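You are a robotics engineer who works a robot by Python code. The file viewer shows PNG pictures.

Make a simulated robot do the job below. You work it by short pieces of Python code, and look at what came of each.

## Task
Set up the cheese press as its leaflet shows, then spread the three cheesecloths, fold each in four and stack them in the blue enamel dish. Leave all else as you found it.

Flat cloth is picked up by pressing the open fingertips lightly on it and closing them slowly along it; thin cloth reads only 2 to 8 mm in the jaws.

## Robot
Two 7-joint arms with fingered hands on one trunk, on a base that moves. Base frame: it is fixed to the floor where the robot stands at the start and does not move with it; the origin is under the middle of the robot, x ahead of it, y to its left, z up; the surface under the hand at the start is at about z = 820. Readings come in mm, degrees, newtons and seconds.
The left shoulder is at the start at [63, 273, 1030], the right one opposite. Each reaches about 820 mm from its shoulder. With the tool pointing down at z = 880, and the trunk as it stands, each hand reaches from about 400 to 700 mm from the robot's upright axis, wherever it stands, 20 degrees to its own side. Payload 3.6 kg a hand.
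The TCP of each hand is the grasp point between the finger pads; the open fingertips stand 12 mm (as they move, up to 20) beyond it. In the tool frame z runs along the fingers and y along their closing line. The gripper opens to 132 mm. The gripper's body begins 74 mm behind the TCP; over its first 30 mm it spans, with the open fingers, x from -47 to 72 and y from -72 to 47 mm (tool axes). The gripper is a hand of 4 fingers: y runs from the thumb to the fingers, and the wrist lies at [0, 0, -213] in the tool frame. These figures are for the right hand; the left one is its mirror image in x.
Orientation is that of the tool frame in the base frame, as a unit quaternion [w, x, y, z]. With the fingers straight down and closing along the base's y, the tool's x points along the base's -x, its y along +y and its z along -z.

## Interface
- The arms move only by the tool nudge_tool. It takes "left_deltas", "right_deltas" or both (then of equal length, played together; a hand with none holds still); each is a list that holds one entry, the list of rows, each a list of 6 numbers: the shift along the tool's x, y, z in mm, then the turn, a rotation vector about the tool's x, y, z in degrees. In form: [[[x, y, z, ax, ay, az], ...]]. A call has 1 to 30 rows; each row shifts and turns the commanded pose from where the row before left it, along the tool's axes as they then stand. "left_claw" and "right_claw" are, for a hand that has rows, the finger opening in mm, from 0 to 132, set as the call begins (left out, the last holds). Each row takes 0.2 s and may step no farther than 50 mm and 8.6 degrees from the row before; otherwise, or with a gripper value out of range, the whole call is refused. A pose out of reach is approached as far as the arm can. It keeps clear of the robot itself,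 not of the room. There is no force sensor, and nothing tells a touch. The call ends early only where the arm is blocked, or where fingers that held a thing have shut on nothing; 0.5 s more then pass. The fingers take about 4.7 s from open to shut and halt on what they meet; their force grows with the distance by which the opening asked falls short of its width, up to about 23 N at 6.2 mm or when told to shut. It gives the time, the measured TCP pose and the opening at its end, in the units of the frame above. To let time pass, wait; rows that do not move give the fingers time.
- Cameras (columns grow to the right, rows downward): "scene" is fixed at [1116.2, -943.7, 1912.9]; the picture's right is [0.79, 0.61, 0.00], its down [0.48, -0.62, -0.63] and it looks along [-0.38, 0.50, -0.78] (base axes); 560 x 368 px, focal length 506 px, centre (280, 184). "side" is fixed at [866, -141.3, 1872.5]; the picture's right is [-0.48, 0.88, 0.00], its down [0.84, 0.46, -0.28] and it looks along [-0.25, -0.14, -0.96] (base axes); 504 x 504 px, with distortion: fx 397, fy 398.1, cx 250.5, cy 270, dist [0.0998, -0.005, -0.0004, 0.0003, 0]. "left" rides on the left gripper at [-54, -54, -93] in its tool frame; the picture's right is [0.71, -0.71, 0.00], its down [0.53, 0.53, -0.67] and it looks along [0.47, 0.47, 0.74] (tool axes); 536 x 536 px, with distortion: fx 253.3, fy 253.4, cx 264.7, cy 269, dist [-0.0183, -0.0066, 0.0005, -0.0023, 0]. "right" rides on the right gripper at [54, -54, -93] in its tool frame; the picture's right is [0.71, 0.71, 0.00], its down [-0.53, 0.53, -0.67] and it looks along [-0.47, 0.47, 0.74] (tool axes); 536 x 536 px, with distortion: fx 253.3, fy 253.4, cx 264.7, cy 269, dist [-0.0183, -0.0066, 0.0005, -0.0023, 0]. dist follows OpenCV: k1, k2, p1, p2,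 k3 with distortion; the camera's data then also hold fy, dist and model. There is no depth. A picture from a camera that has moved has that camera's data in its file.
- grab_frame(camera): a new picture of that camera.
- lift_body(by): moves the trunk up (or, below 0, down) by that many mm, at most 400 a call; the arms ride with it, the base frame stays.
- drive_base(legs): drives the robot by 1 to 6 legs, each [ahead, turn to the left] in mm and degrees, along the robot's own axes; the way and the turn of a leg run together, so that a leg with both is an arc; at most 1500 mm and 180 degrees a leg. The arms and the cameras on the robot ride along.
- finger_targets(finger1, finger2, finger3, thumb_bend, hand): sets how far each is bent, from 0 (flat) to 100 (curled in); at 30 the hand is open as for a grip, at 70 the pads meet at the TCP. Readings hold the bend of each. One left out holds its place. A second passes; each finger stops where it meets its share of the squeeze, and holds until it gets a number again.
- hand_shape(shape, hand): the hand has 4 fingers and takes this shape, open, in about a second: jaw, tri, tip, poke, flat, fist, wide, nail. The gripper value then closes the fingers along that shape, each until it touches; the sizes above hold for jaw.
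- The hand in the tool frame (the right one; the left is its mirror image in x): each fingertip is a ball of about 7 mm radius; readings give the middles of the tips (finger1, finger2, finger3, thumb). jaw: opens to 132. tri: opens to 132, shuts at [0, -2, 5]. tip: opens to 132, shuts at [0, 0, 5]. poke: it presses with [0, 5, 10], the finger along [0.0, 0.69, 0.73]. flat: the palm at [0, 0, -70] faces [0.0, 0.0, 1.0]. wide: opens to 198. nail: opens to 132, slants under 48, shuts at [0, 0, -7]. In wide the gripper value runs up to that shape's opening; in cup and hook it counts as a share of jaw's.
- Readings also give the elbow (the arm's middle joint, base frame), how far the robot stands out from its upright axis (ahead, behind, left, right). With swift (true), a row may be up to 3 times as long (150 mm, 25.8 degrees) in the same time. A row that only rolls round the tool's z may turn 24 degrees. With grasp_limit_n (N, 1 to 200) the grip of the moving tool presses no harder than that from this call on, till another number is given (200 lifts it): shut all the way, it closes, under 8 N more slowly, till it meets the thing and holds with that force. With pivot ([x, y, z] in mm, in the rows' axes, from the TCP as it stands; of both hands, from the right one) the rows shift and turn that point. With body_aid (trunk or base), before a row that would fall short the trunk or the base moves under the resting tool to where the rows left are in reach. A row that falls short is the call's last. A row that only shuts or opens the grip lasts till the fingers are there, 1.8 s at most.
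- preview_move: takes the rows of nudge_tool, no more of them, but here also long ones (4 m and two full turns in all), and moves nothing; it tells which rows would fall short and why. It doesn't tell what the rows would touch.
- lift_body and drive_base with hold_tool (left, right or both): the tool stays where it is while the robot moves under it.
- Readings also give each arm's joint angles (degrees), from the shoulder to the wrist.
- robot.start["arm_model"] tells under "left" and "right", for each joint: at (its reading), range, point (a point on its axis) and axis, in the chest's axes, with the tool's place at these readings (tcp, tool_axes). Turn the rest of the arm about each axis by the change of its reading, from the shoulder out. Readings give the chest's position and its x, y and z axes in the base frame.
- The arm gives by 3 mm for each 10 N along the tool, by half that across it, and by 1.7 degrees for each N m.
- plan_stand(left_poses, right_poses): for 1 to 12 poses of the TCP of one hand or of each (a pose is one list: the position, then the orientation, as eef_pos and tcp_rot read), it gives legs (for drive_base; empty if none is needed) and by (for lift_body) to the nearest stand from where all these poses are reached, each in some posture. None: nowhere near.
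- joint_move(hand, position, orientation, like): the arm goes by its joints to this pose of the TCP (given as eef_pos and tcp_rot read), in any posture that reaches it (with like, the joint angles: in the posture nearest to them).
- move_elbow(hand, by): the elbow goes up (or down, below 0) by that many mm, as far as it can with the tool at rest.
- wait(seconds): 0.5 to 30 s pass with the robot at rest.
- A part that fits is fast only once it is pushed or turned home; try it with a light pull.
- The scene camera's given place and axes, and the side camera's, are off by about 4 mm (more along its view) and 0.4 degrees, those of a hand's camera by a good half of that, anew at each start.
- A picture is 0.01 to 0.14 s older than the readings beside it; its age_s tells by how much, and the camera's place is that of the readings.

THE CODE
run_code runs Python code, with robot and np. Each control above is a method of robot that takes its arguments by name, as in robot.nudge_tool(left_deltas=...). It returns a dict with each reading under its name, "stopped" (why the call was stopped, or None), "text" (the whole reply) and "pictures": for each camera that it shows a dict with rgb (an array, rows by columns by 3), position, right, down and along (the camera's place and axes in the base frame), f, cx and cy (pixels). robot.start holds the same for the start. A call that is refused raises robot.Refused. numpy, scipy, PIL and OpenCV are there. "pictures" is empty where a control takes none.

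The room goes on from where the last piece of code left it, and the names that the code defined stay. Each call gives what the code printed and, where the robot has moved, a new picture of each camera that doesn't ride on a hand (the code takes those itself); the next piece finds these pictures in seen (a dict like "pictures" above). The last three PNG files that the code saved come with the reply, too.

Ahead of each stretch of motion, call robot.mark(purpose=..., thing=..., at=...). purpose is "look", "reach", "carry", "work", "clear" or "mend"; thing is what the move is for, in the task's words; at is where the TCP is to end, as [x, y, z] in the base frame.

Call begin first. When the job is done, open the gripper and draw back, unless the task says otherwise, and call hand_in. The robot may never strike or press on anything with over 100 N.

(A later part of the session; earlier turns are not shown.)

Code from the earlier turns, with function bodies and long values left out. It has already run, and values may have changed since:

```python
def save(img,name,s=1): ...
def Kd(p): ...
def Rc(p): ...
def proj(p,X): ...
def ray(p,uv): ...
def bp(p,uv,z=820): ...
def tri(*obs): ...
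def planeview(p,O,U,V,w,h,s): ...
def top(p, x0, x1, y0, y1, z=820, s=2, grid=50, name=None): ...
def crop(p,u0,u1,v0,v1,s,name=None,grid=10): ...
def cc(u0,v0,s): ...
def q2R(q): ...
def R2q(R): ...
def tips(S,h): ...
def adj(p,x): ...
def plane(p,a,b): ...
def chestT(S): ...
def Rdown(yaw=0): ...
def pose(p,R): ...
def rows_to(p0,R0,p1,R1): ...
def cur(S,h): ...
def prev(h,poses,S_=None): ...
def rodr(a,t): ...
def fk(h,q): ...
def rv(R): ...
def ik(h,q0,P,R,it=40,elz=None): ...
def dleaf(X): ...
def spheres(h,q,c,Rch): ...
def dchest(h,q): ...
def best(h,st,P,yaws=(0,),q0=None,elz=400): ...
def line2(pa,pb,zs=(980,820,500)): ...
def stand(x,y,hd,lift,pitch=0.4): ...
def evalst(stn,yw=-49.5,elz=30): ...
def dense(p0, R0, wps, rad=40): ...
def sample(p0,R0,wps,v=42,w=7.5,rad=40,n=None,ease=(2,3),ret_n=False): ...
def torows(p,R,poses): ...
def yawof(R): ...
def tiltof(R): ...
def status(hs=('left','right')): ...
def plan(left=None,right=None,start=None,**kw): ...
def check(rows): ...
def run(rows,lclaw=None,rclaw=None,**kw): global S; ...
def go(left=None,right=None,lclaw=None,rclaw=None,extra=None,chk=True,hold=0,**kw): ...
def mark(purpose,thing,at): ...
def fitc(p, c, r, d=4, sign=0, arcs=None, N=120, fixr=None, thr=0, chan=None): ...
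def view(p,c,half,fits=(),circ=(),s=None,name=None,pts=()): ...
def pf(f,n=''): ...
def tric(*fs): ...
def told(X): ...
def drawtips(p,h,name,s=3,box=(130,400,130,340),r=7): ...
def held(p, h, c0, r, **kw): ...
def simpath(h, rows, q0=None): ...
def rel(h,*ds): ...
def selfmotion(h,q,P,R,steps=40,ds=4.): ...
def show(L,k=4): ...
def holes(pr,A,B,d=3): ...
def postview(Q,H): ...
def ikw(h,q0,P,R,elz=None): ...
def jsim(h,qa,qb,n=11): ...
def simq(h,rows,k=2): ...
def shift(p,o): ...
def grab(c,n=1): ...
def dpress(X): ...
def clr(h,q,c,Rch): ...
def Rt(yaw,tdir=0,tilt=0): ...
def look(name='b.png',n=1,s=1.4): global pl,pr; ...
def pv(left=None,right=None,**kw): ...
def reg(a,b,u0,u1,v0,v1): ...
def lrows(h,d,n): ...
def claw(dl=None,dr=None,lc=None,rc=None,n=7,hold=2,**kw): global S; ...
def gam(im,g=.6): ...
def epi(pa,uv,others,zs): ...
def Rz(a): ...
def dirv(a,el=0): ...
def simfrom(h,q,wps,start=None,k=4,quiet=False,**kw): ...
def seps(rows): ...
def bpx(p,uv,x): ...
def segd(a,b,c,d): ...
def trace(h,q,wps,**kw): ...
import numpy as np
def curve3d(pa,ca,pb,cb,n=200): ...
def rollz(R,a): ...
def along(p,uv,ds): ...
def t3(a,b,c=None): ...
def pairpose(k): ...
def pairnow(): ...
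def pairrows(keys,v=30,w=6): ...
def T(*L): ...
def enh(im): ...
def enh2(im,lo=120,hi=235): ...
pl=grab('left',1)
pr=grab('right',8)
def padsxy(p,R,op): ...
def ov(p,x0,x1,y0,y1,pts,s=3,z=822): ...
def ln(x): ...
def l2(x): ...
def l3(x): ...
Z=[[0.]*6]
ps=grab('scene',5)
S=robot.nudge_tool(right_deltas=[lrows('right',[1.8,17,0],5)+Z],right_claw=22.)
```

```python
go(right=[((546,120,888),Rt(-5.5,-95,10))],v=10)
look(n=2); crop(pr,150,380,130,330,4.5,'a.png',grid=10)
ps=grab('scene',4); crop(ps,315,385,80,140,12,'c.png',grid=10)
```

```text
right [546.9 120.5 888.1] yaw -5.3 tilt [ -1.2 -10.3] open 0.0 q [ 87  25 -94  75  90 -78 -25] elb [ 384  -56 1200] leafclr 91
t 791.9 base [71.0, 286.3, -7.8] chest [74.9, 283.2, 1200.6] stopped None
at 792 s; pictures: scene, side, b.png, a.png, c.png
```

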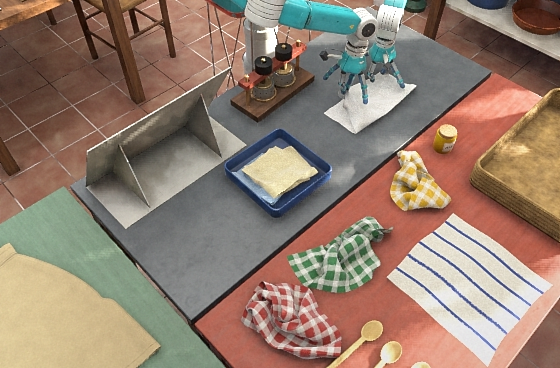

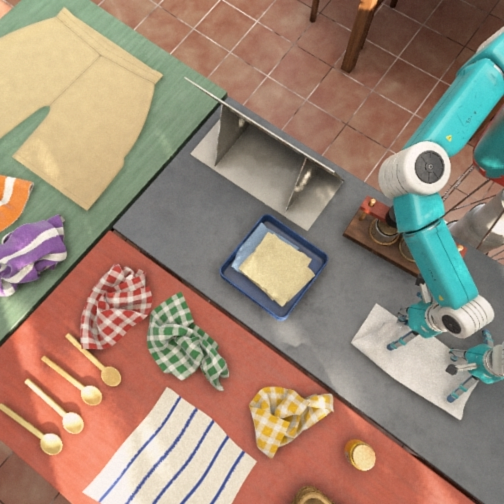

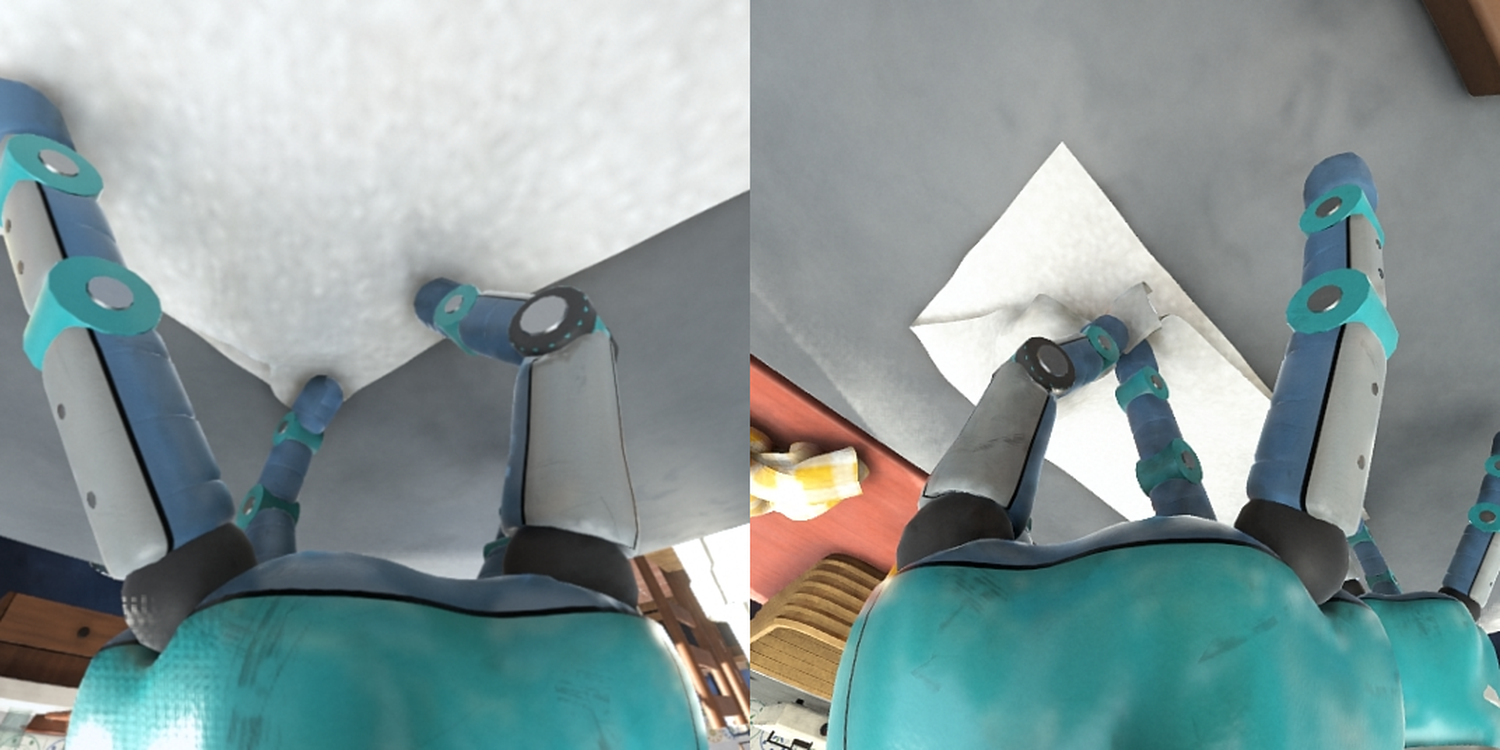

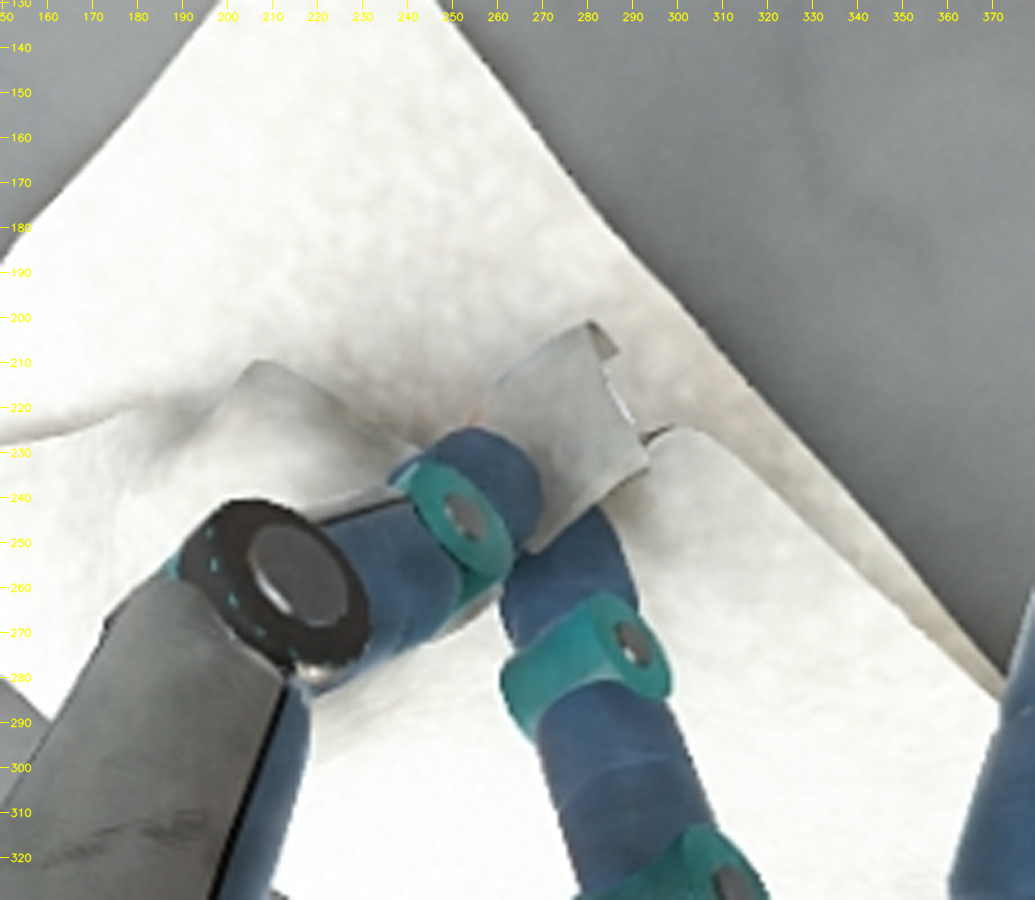

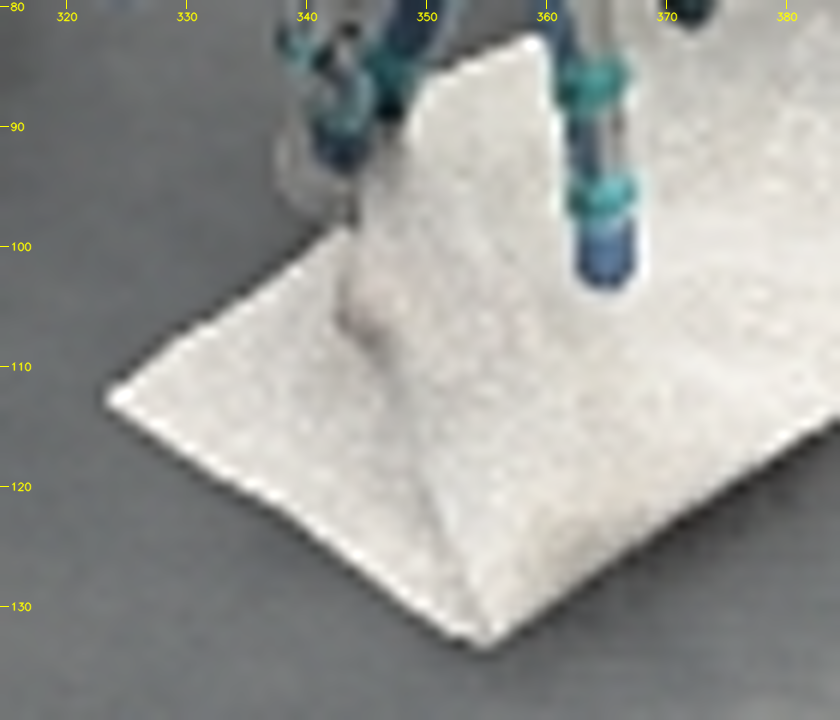

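```python
T((pr,(281,201)),(ps,(338.3,95.5)))
T((pr,(281,201)),(ps,(337.5,92)))
T((pr,(287,208)),(ps,(340,97)))
T((pr,(208,210)),(ps,(343,106)))
for z in (850,856,862,868,874): print(z,np.round(bp(pr,(281,201),z)),np.round(bp(pr,(287,208),z)),np.round(bp(pr,(293,233),z)),np.round(bp(pr,(257,218),z)))
print(tips(S,'right').round(1))
pd=grab('side',4); crop(pd,370,440,295,365,12,'c.png',grid=10)
```

```text
[532. 115. 856.] [[0.1, 2.5], [-0.4, 0.2]]
[528. 113. 869.] [[0.2, 3.8], [-0.5, 0.2]]
[535. 122. 847.] [[0.1, 1.6], [-0.3, 0.1]]
[568.  87. 852.] [[0.4, 3.2], [-0.6, 0.2]]
850 [533. 115. 850.] [533. 120. 850.] [543. 134. 850.] [551. 111. 850.]
856 [531. 114. 856.] [532. 119. 856.] [541. 132. 856.] [548. 110. 856.]
862 [529. 113. 862.] [530. 118. 862.] [538. 130. 862.] [545. 109. 862.]
868 [527. 112. 868.] [528. 116. 868.] [536. 128. 868.] [543. 108. 868.]
874 [525. 110. 874.] [526. 115. 874.] [534. 126. 874.] [540. 107. 874.]
[[469.7 128.  885.9]
 [547.  123.7 878.5]
 [622.3 113.  883.3]
 [546.5 113.1 880.7]]
at 792 s; pictures: c.png
```

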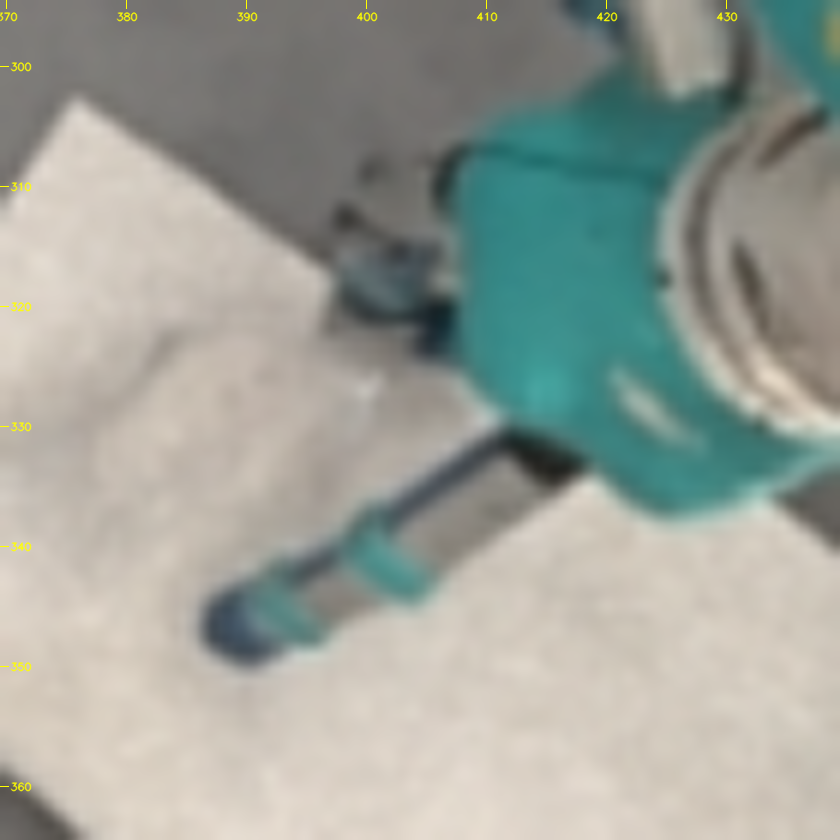

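```python
mark('mend','white cheesecloth',[549,158,838])
r=pv(right=[((546,121,865),Rt(-5.5,-95,10)),((548,143,857),Rt(-5.5,-95,9)),((549,158,839),Rt(-5.5,-95,4))],v=8)
simq('right',r['right'],3)
run(r); status()
look(n=2); crop(pr,130,360,130,330,4.5,'a.png',grid=10)
```

```text
11 every row is in reach
[547 121 885] [ 86  24 -94  74  89 -78 -25] [ 384  -55 1197] 91 0
[546 125 865] [ 85  23 -95  72  88 -76 -25] [ 384  -49 1185] 89 0
[548 144 854] [ 84  20 -94  69  88 -75 -25] [ 385  -35 1174] 90 0
[549 157 841] [ 82  19 -93  68  88 -71 -26] [ 383  -36 1163] 91 0
[549 158 839] [ 81  19 -93  68  88 -71 -26] [ 382  -36 1162] 91 0
left [562.9 304.2 835. ] yaw -5.3 tilt [-0.3  0.2] open 39.4 q [ 75  26 -86  75 -98  72 -23] elb [ 455  555 1142] leafclr 180
right [548.4 158.  838.3] yaw -5.4 tilt [ 0. -4.] open 0.0 q [ 81  20 -92  69  87 -72 -26] elb [ 382  -38 1161] leafclr 89
t 794.6 base [71.0, 286.3, -7.8] chest [74.8, 283.1, 1200.6] stopped None
at 795 s; pictures: scene, side, b.png, a.png
```

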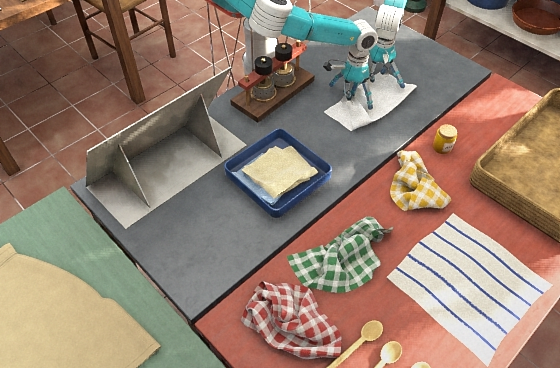

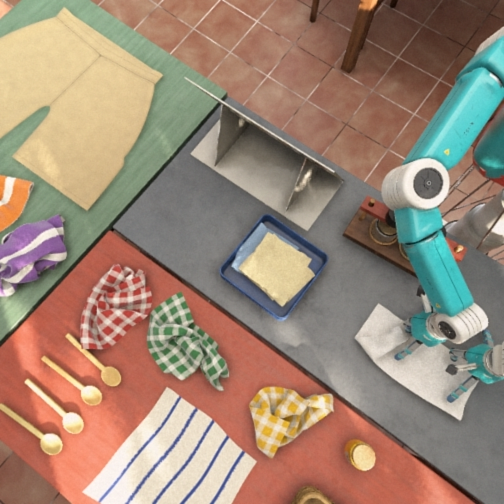

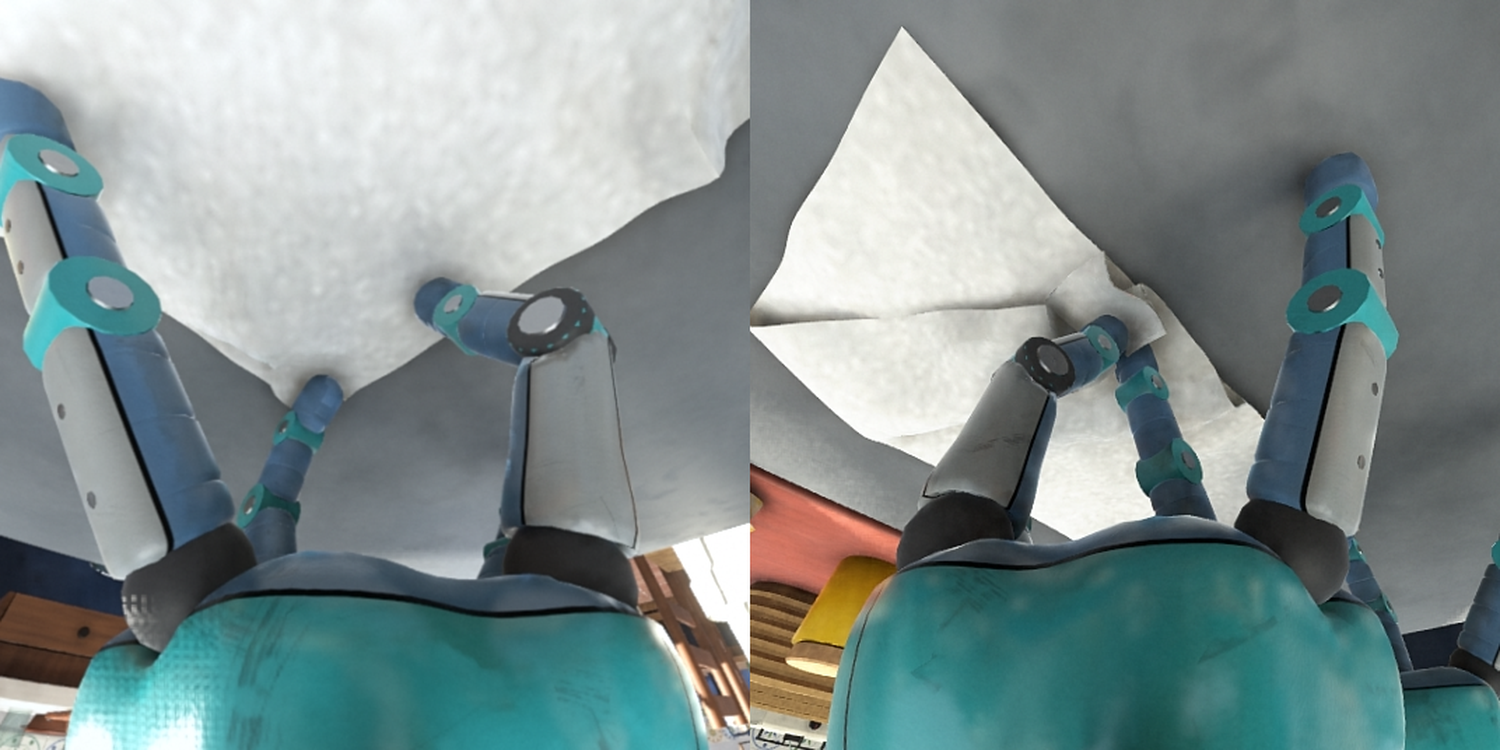

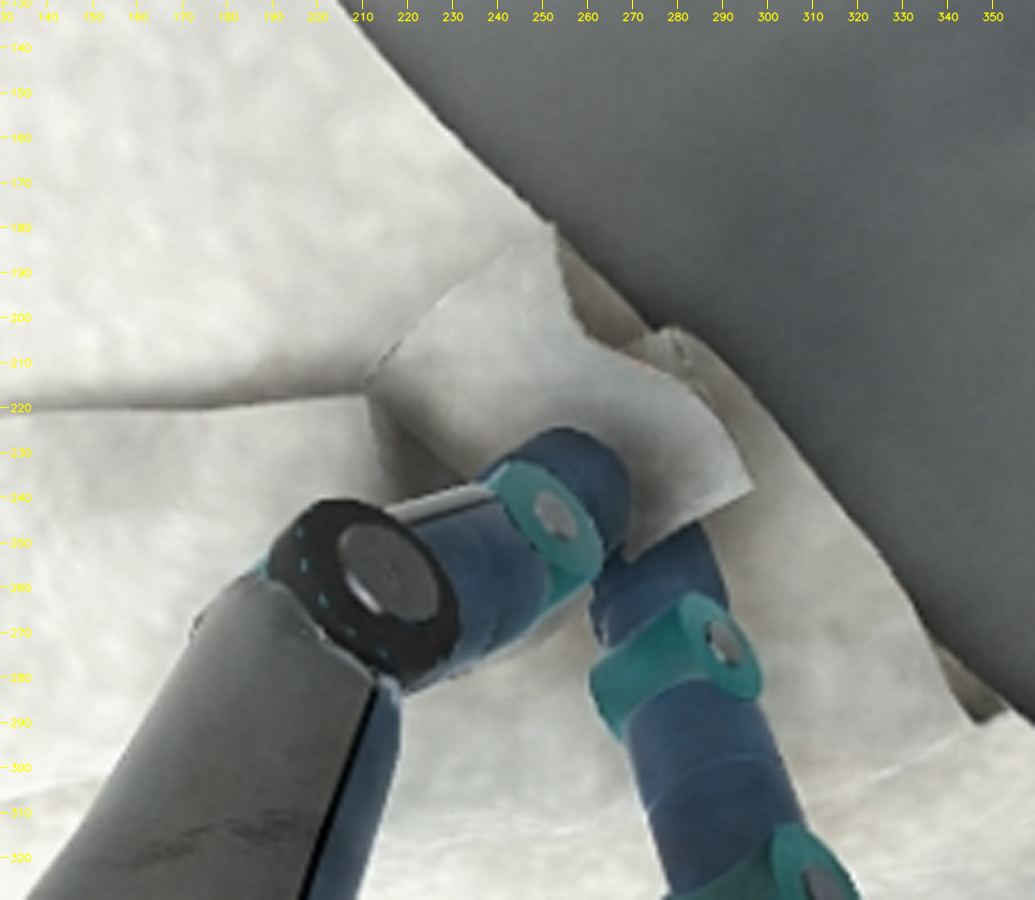

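```python
mark('mend','white cheesecloth',[544,105,837])
go(right=[((548,152,836.5),Rdown(-5.5)),((544,105,836.5),Rdown(-5.5))],v=7)
look(n=2); crop(pr,130,360,130,330,4.5,'a.png',grid=10)
```

```text
right [544.3 104.2 837.5] yaw -5.6 tilt [-0.1  0.3] open 0.0 q [ 78  30 -92  77  87 -67 -29] elb [ 368  -97 1165] leafclr 45
t 797.0 base [71.0, 286.3, -7.8] chest [74.8, 283.1, 1200.9] stopped None
at 797 s; pictures: scene, side, b.png, a.png
```

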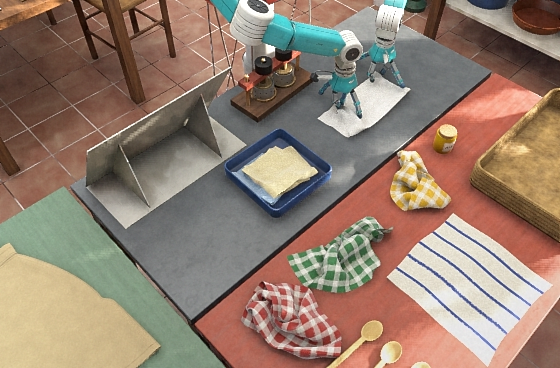

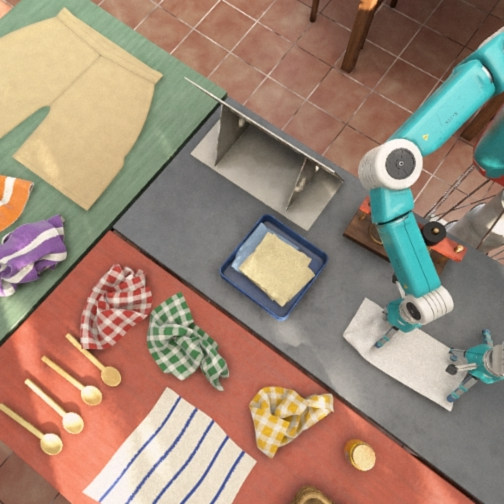

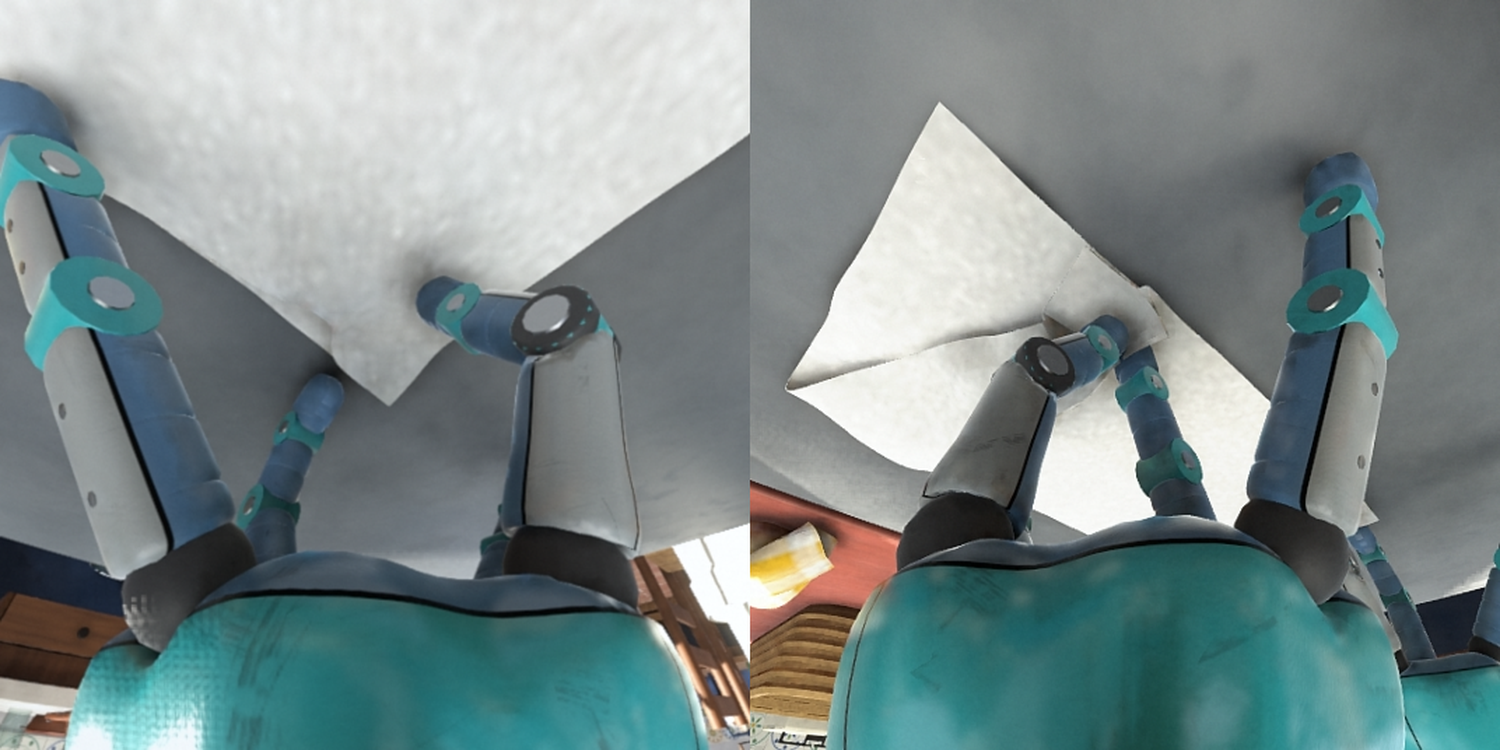

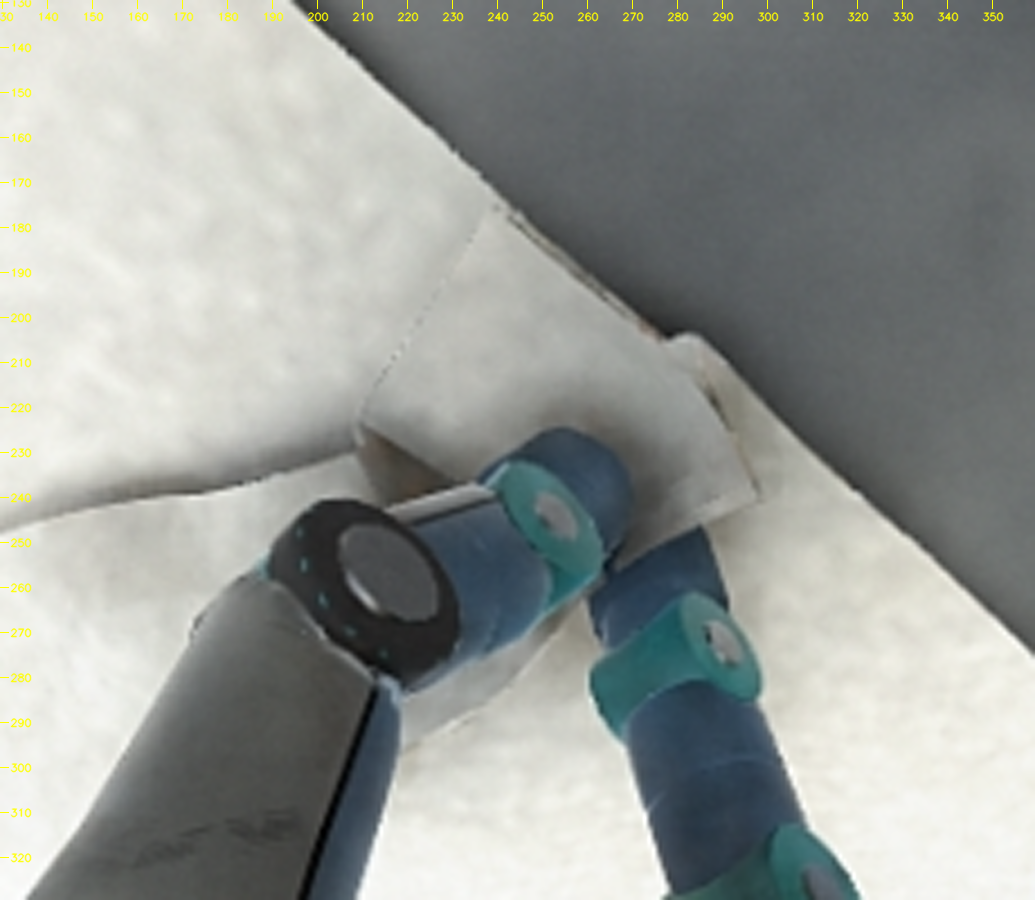

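```python
ps=grab('scene',3); pd=grab('side',3)
a=top(ps,480,700,-10,350,z=822,s=2.2,grid=20); b=top(pd,480,700,-10,350,z=822,s=2.2,grid=20)
save(np.hstack([a,b]),'a.png')
a=top(pl,500,680,220,360,z=823,s=4,grid=20); b=top(pr,500,680,0,220,z=824,s=4,grid=20)
save(np.hstack([a,b]),'c.png'); print(tips(S,'right').round(1),tips(S,'left').round(1))
```

```text
[[467.1 112.6 835.3]
 [544.6 109.2 828.6]
 [619.8  97.1 832.8]
 [544.   98.3 828.9]] [[658.6 295.2 842.6]
 [564.9 329.8 830. ]
 [466.6 313.8 845.5]
 [559.5 276.2 830. ]]
at 797 s; pictures: a.png, c.png
```

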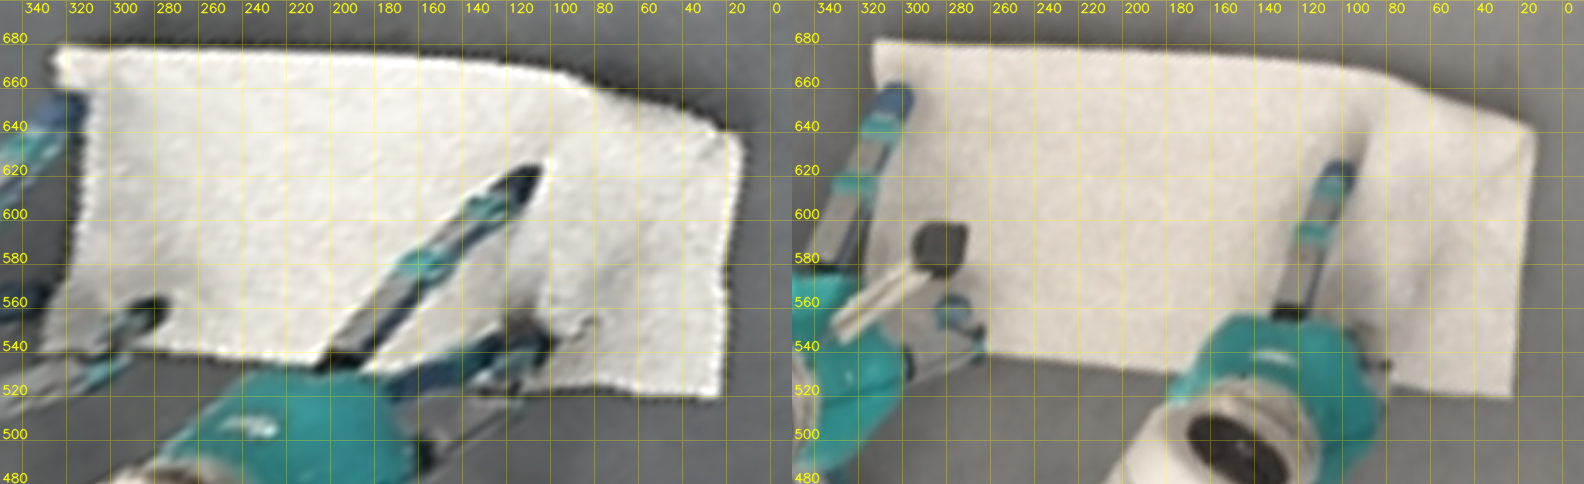

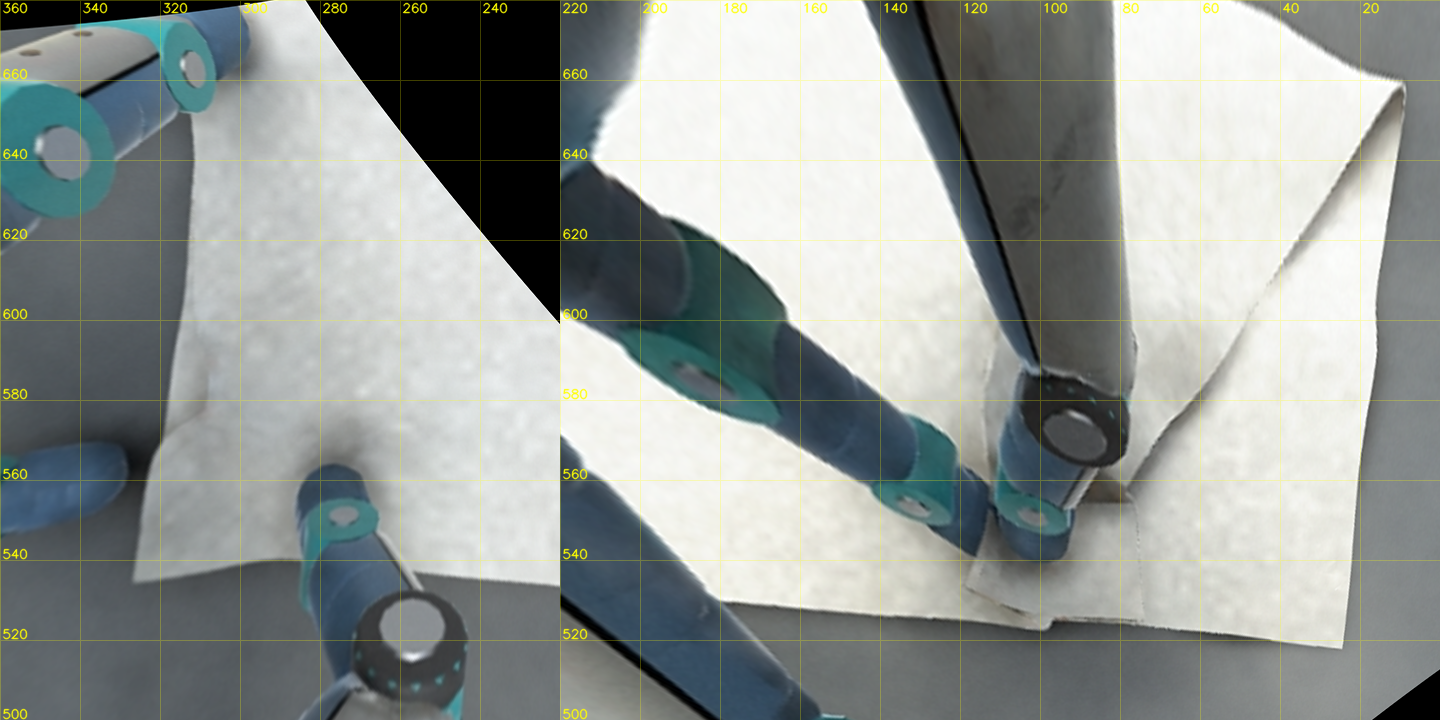

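```python
mark('mend','white cheesecloth',[542,82,834])
S=robot.nudge_tool(right_deltas=[lrows('right',[0,0,-2],1)])
S=robot.nudge_tool(right_deltas=[lrows('right',[-2,-22,-1.5],6)+Z*2],right_claw=44.)
status(['right']); look(n=2); print(tips(S,'right').round(1))
b=top(pr,500,680,0,220,z=824,s=4,grid=20,name='c.png')
```

```text
right [542.3  82.7 833.3] yaw -5.6 tilt [-0.1  0.2] open 45.0 q [ 77  33 -92  78  87 -66 -31] elb [ 362 -113 1164] leafclr 34
t 799.7 base [71.0, 286.3, -7.8] chest [74.8, 283.2, 1201.0] stopped None
[[447.4  91.5 841.1]
 [545.5 111.7 828.1]
 [635.9  73.6 841.2]
 [538.9  55.3 828.4]]
at 800 s; pictures: scene, side, b.png, c.png
```

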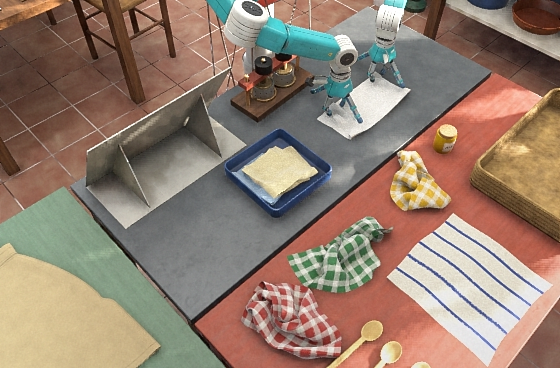

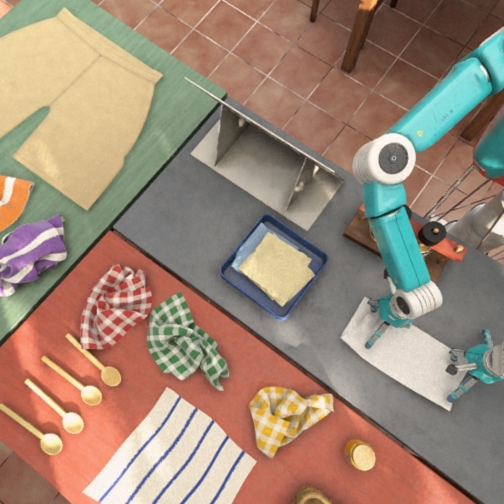

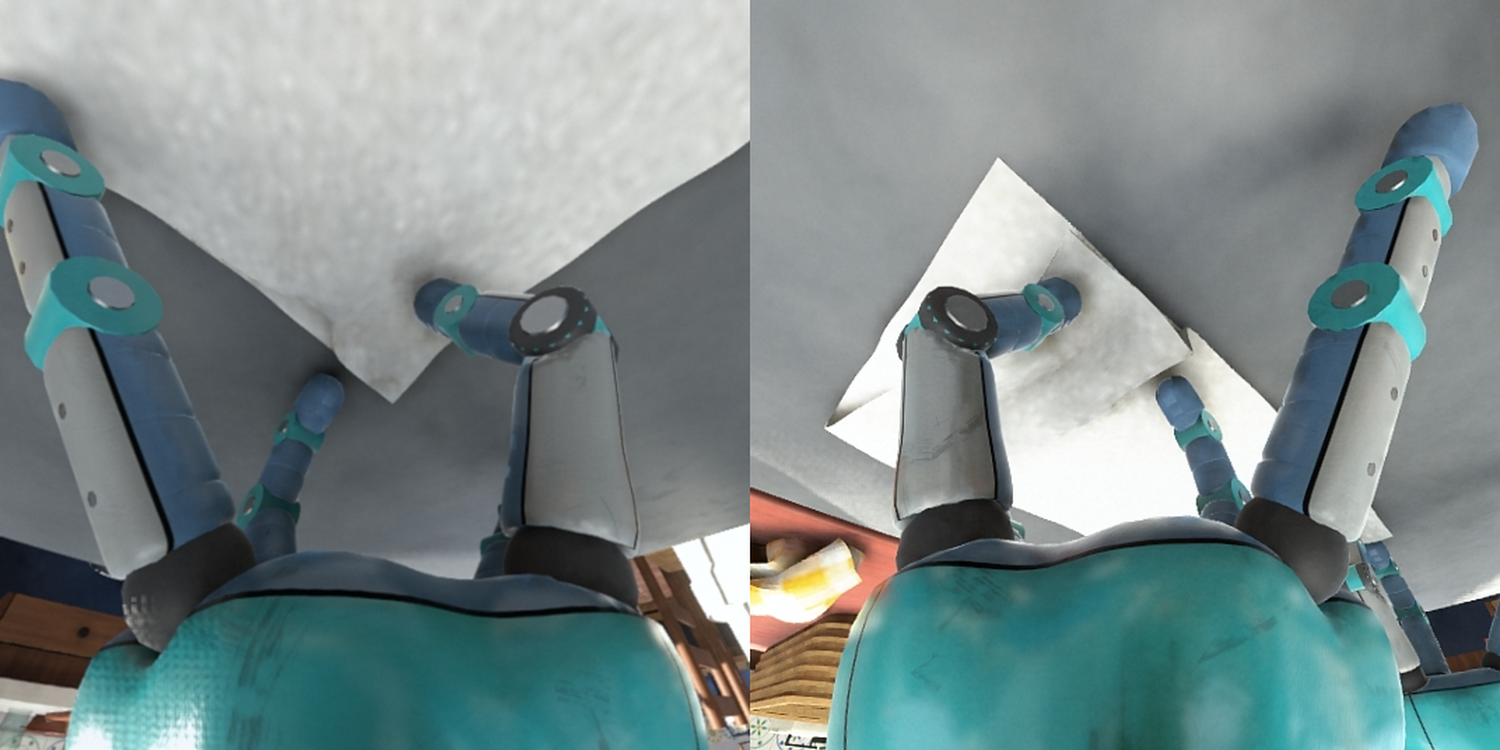

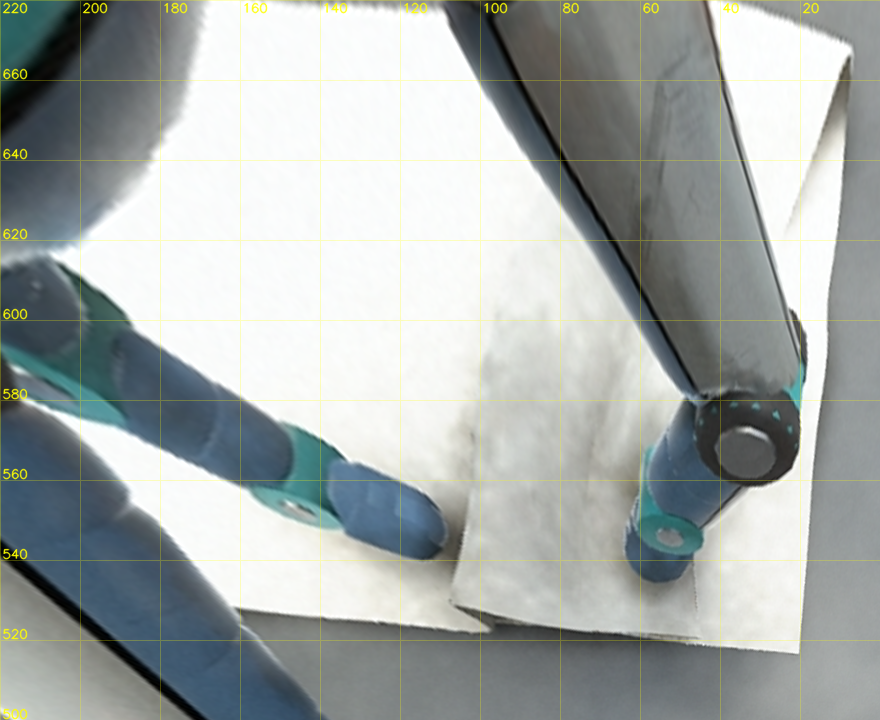

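```python
S=robot.nudge_tool(right_deltas=[lrows('right',[-0.8,-8,-1],3)+Z],right_claw=58.)
status(['right']); look(n=1)
b=top(pr,500,680,0,220,z=824,s=4,grid=20,name='c.png')
r=pv(left=[((563,306,885),Rdown(-5.3)),((500,470,1010),Rdown(-5))],right=[((543,78,880),Rdown(-5.5)),((600,160,885),Rdown(-4))],v=25)
simq('right',r['right'],2)
```

```text
right [541.   74.4 832.2] yaw -5.6 tilt [-0.1  0.2] open 47.2 q [ 77  34 -92  79  87 -66 -31] elb [ 360 -120 1164] leafclr 30
t 801.0 base [71.0, 286.3, -7.8] chest [74.7, 283.2, 1201.0] stopped None
13 every row is in reach
[541  75 837] [ 77  35 -92  79  87 -66 -31] [ 360 -119 1166] 32 0
[542  77 860] [ 79  36 -91  81  88 -68 -31] [ 361 -122 1179] 40 0
[552  91 877] [ 81  34 -90  79  90 -70 -31] [ 367 -110 1187] 53 0
[566 111 882] [ 82  30 -89  73  91 -72 -33] [ 375  -86 1186] 67 0
[581 132 883] [ 83  24 -89  66  92 -73 -36] [ 381  -60 1182] 84 0
[594 151 884] [ 84  19 -88  59  93 -73 -39] [ 385  -32 1178] 105 0
[600 160 885] [ 84  17 -88  55  93 -74 -40] [ 386  -19 1176] 116 0
at 801 s; pictures: scene, side, b.png, c.png
```

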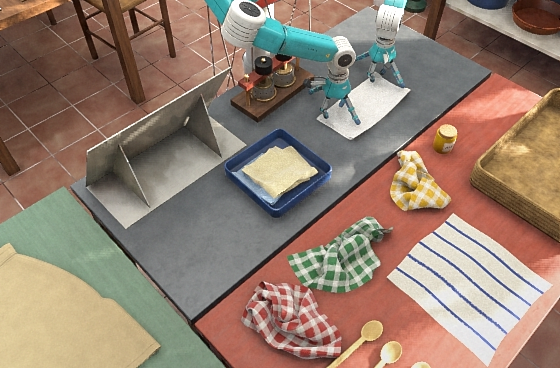

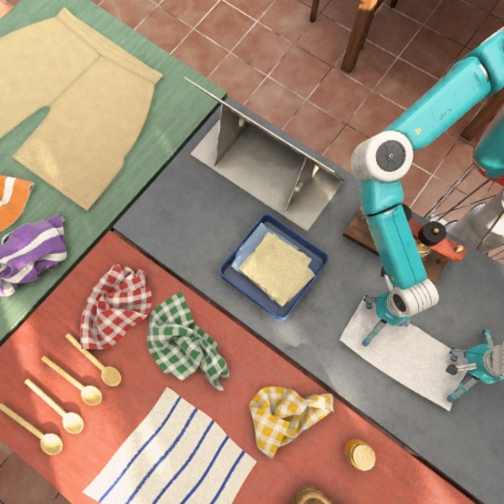

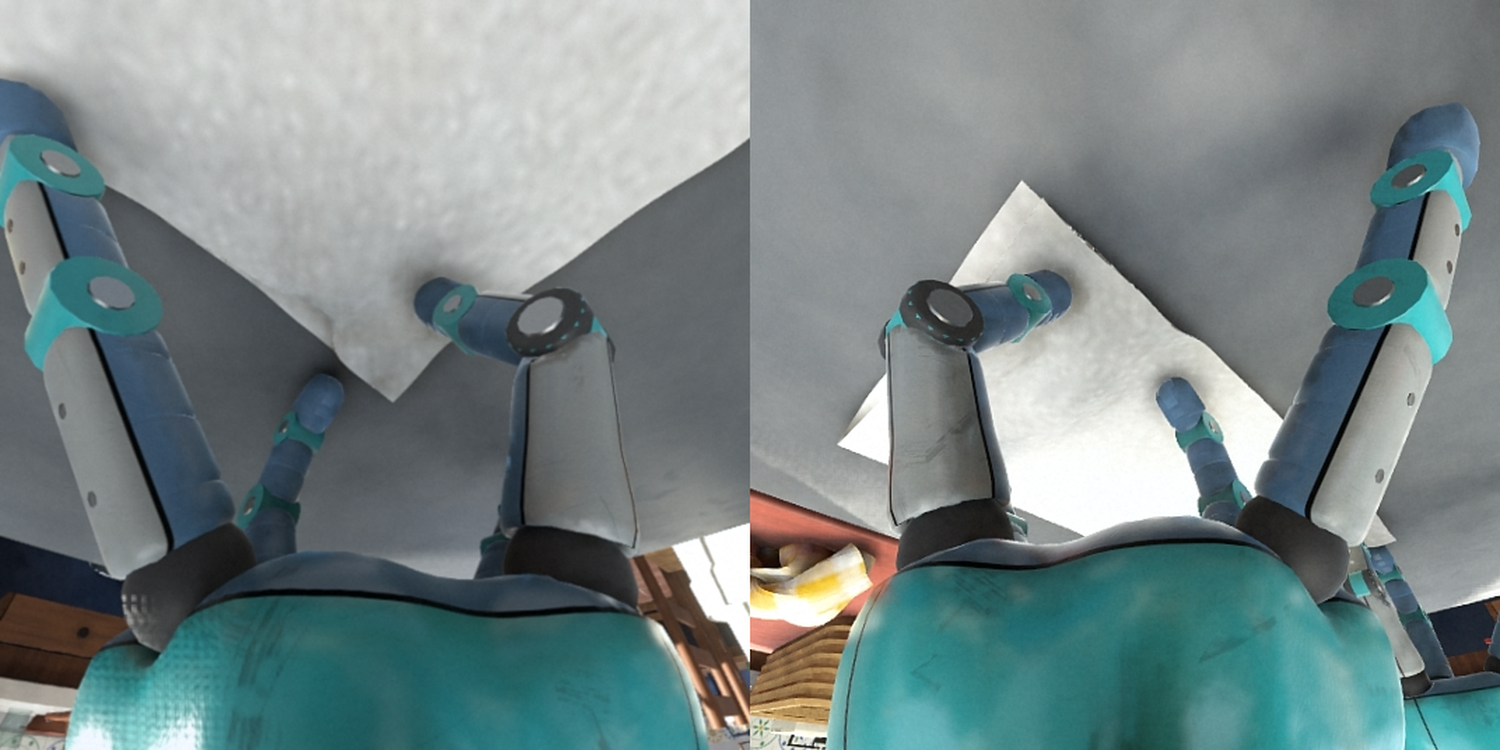

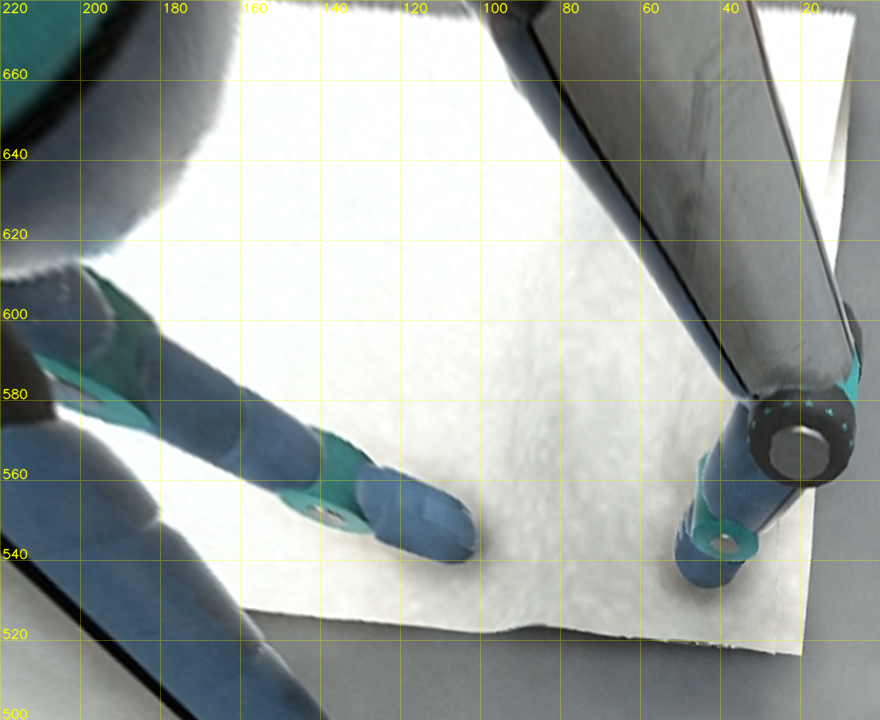

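```python
mark('reach','white cheesecloth',[600,160,885])
run(r,rclaw=46); status(); look(n=2)
ps=grab('scene',5); pd=grab('side',5)
a=top(ps,480,720,-20,350,z=823,s=2.1,grid=20); b=top(pd,480,720,-20,350,z=823,s=2.1,grid=20)
save(np.hstack([a,b]),'a.png')
a=top(ps,430,700,-370,-90,z=845,s=2.8,grid=0); b=top(pd,430,700,-370,-90,z=845,s=2.8,grid=20)
save(np.hstack([a,b]),'c.png')
```

```text
left [ 499.2  469.8 1009.4] yaw -4.9 tilt [ 0.3 -0. ] open 39.5 q [ 82  67 -76 119 -86  83 -19] elb [ 398  741 1256] leafclr 299
right [599.9 160.4 885.3] yaw -4.2 tilt [-0.4 -0.2] open 45.8 q [ 84  17 -87  55  93 -75 -40] elb [ 386  -19 1176] leafclr 116
t 804.5 base [71.0, 286.3, -7.8] chest [75.0, 283.0, 1200.1] stopped None
at 804 s; pictures: scene, side, b.png, a.png, c.png
```

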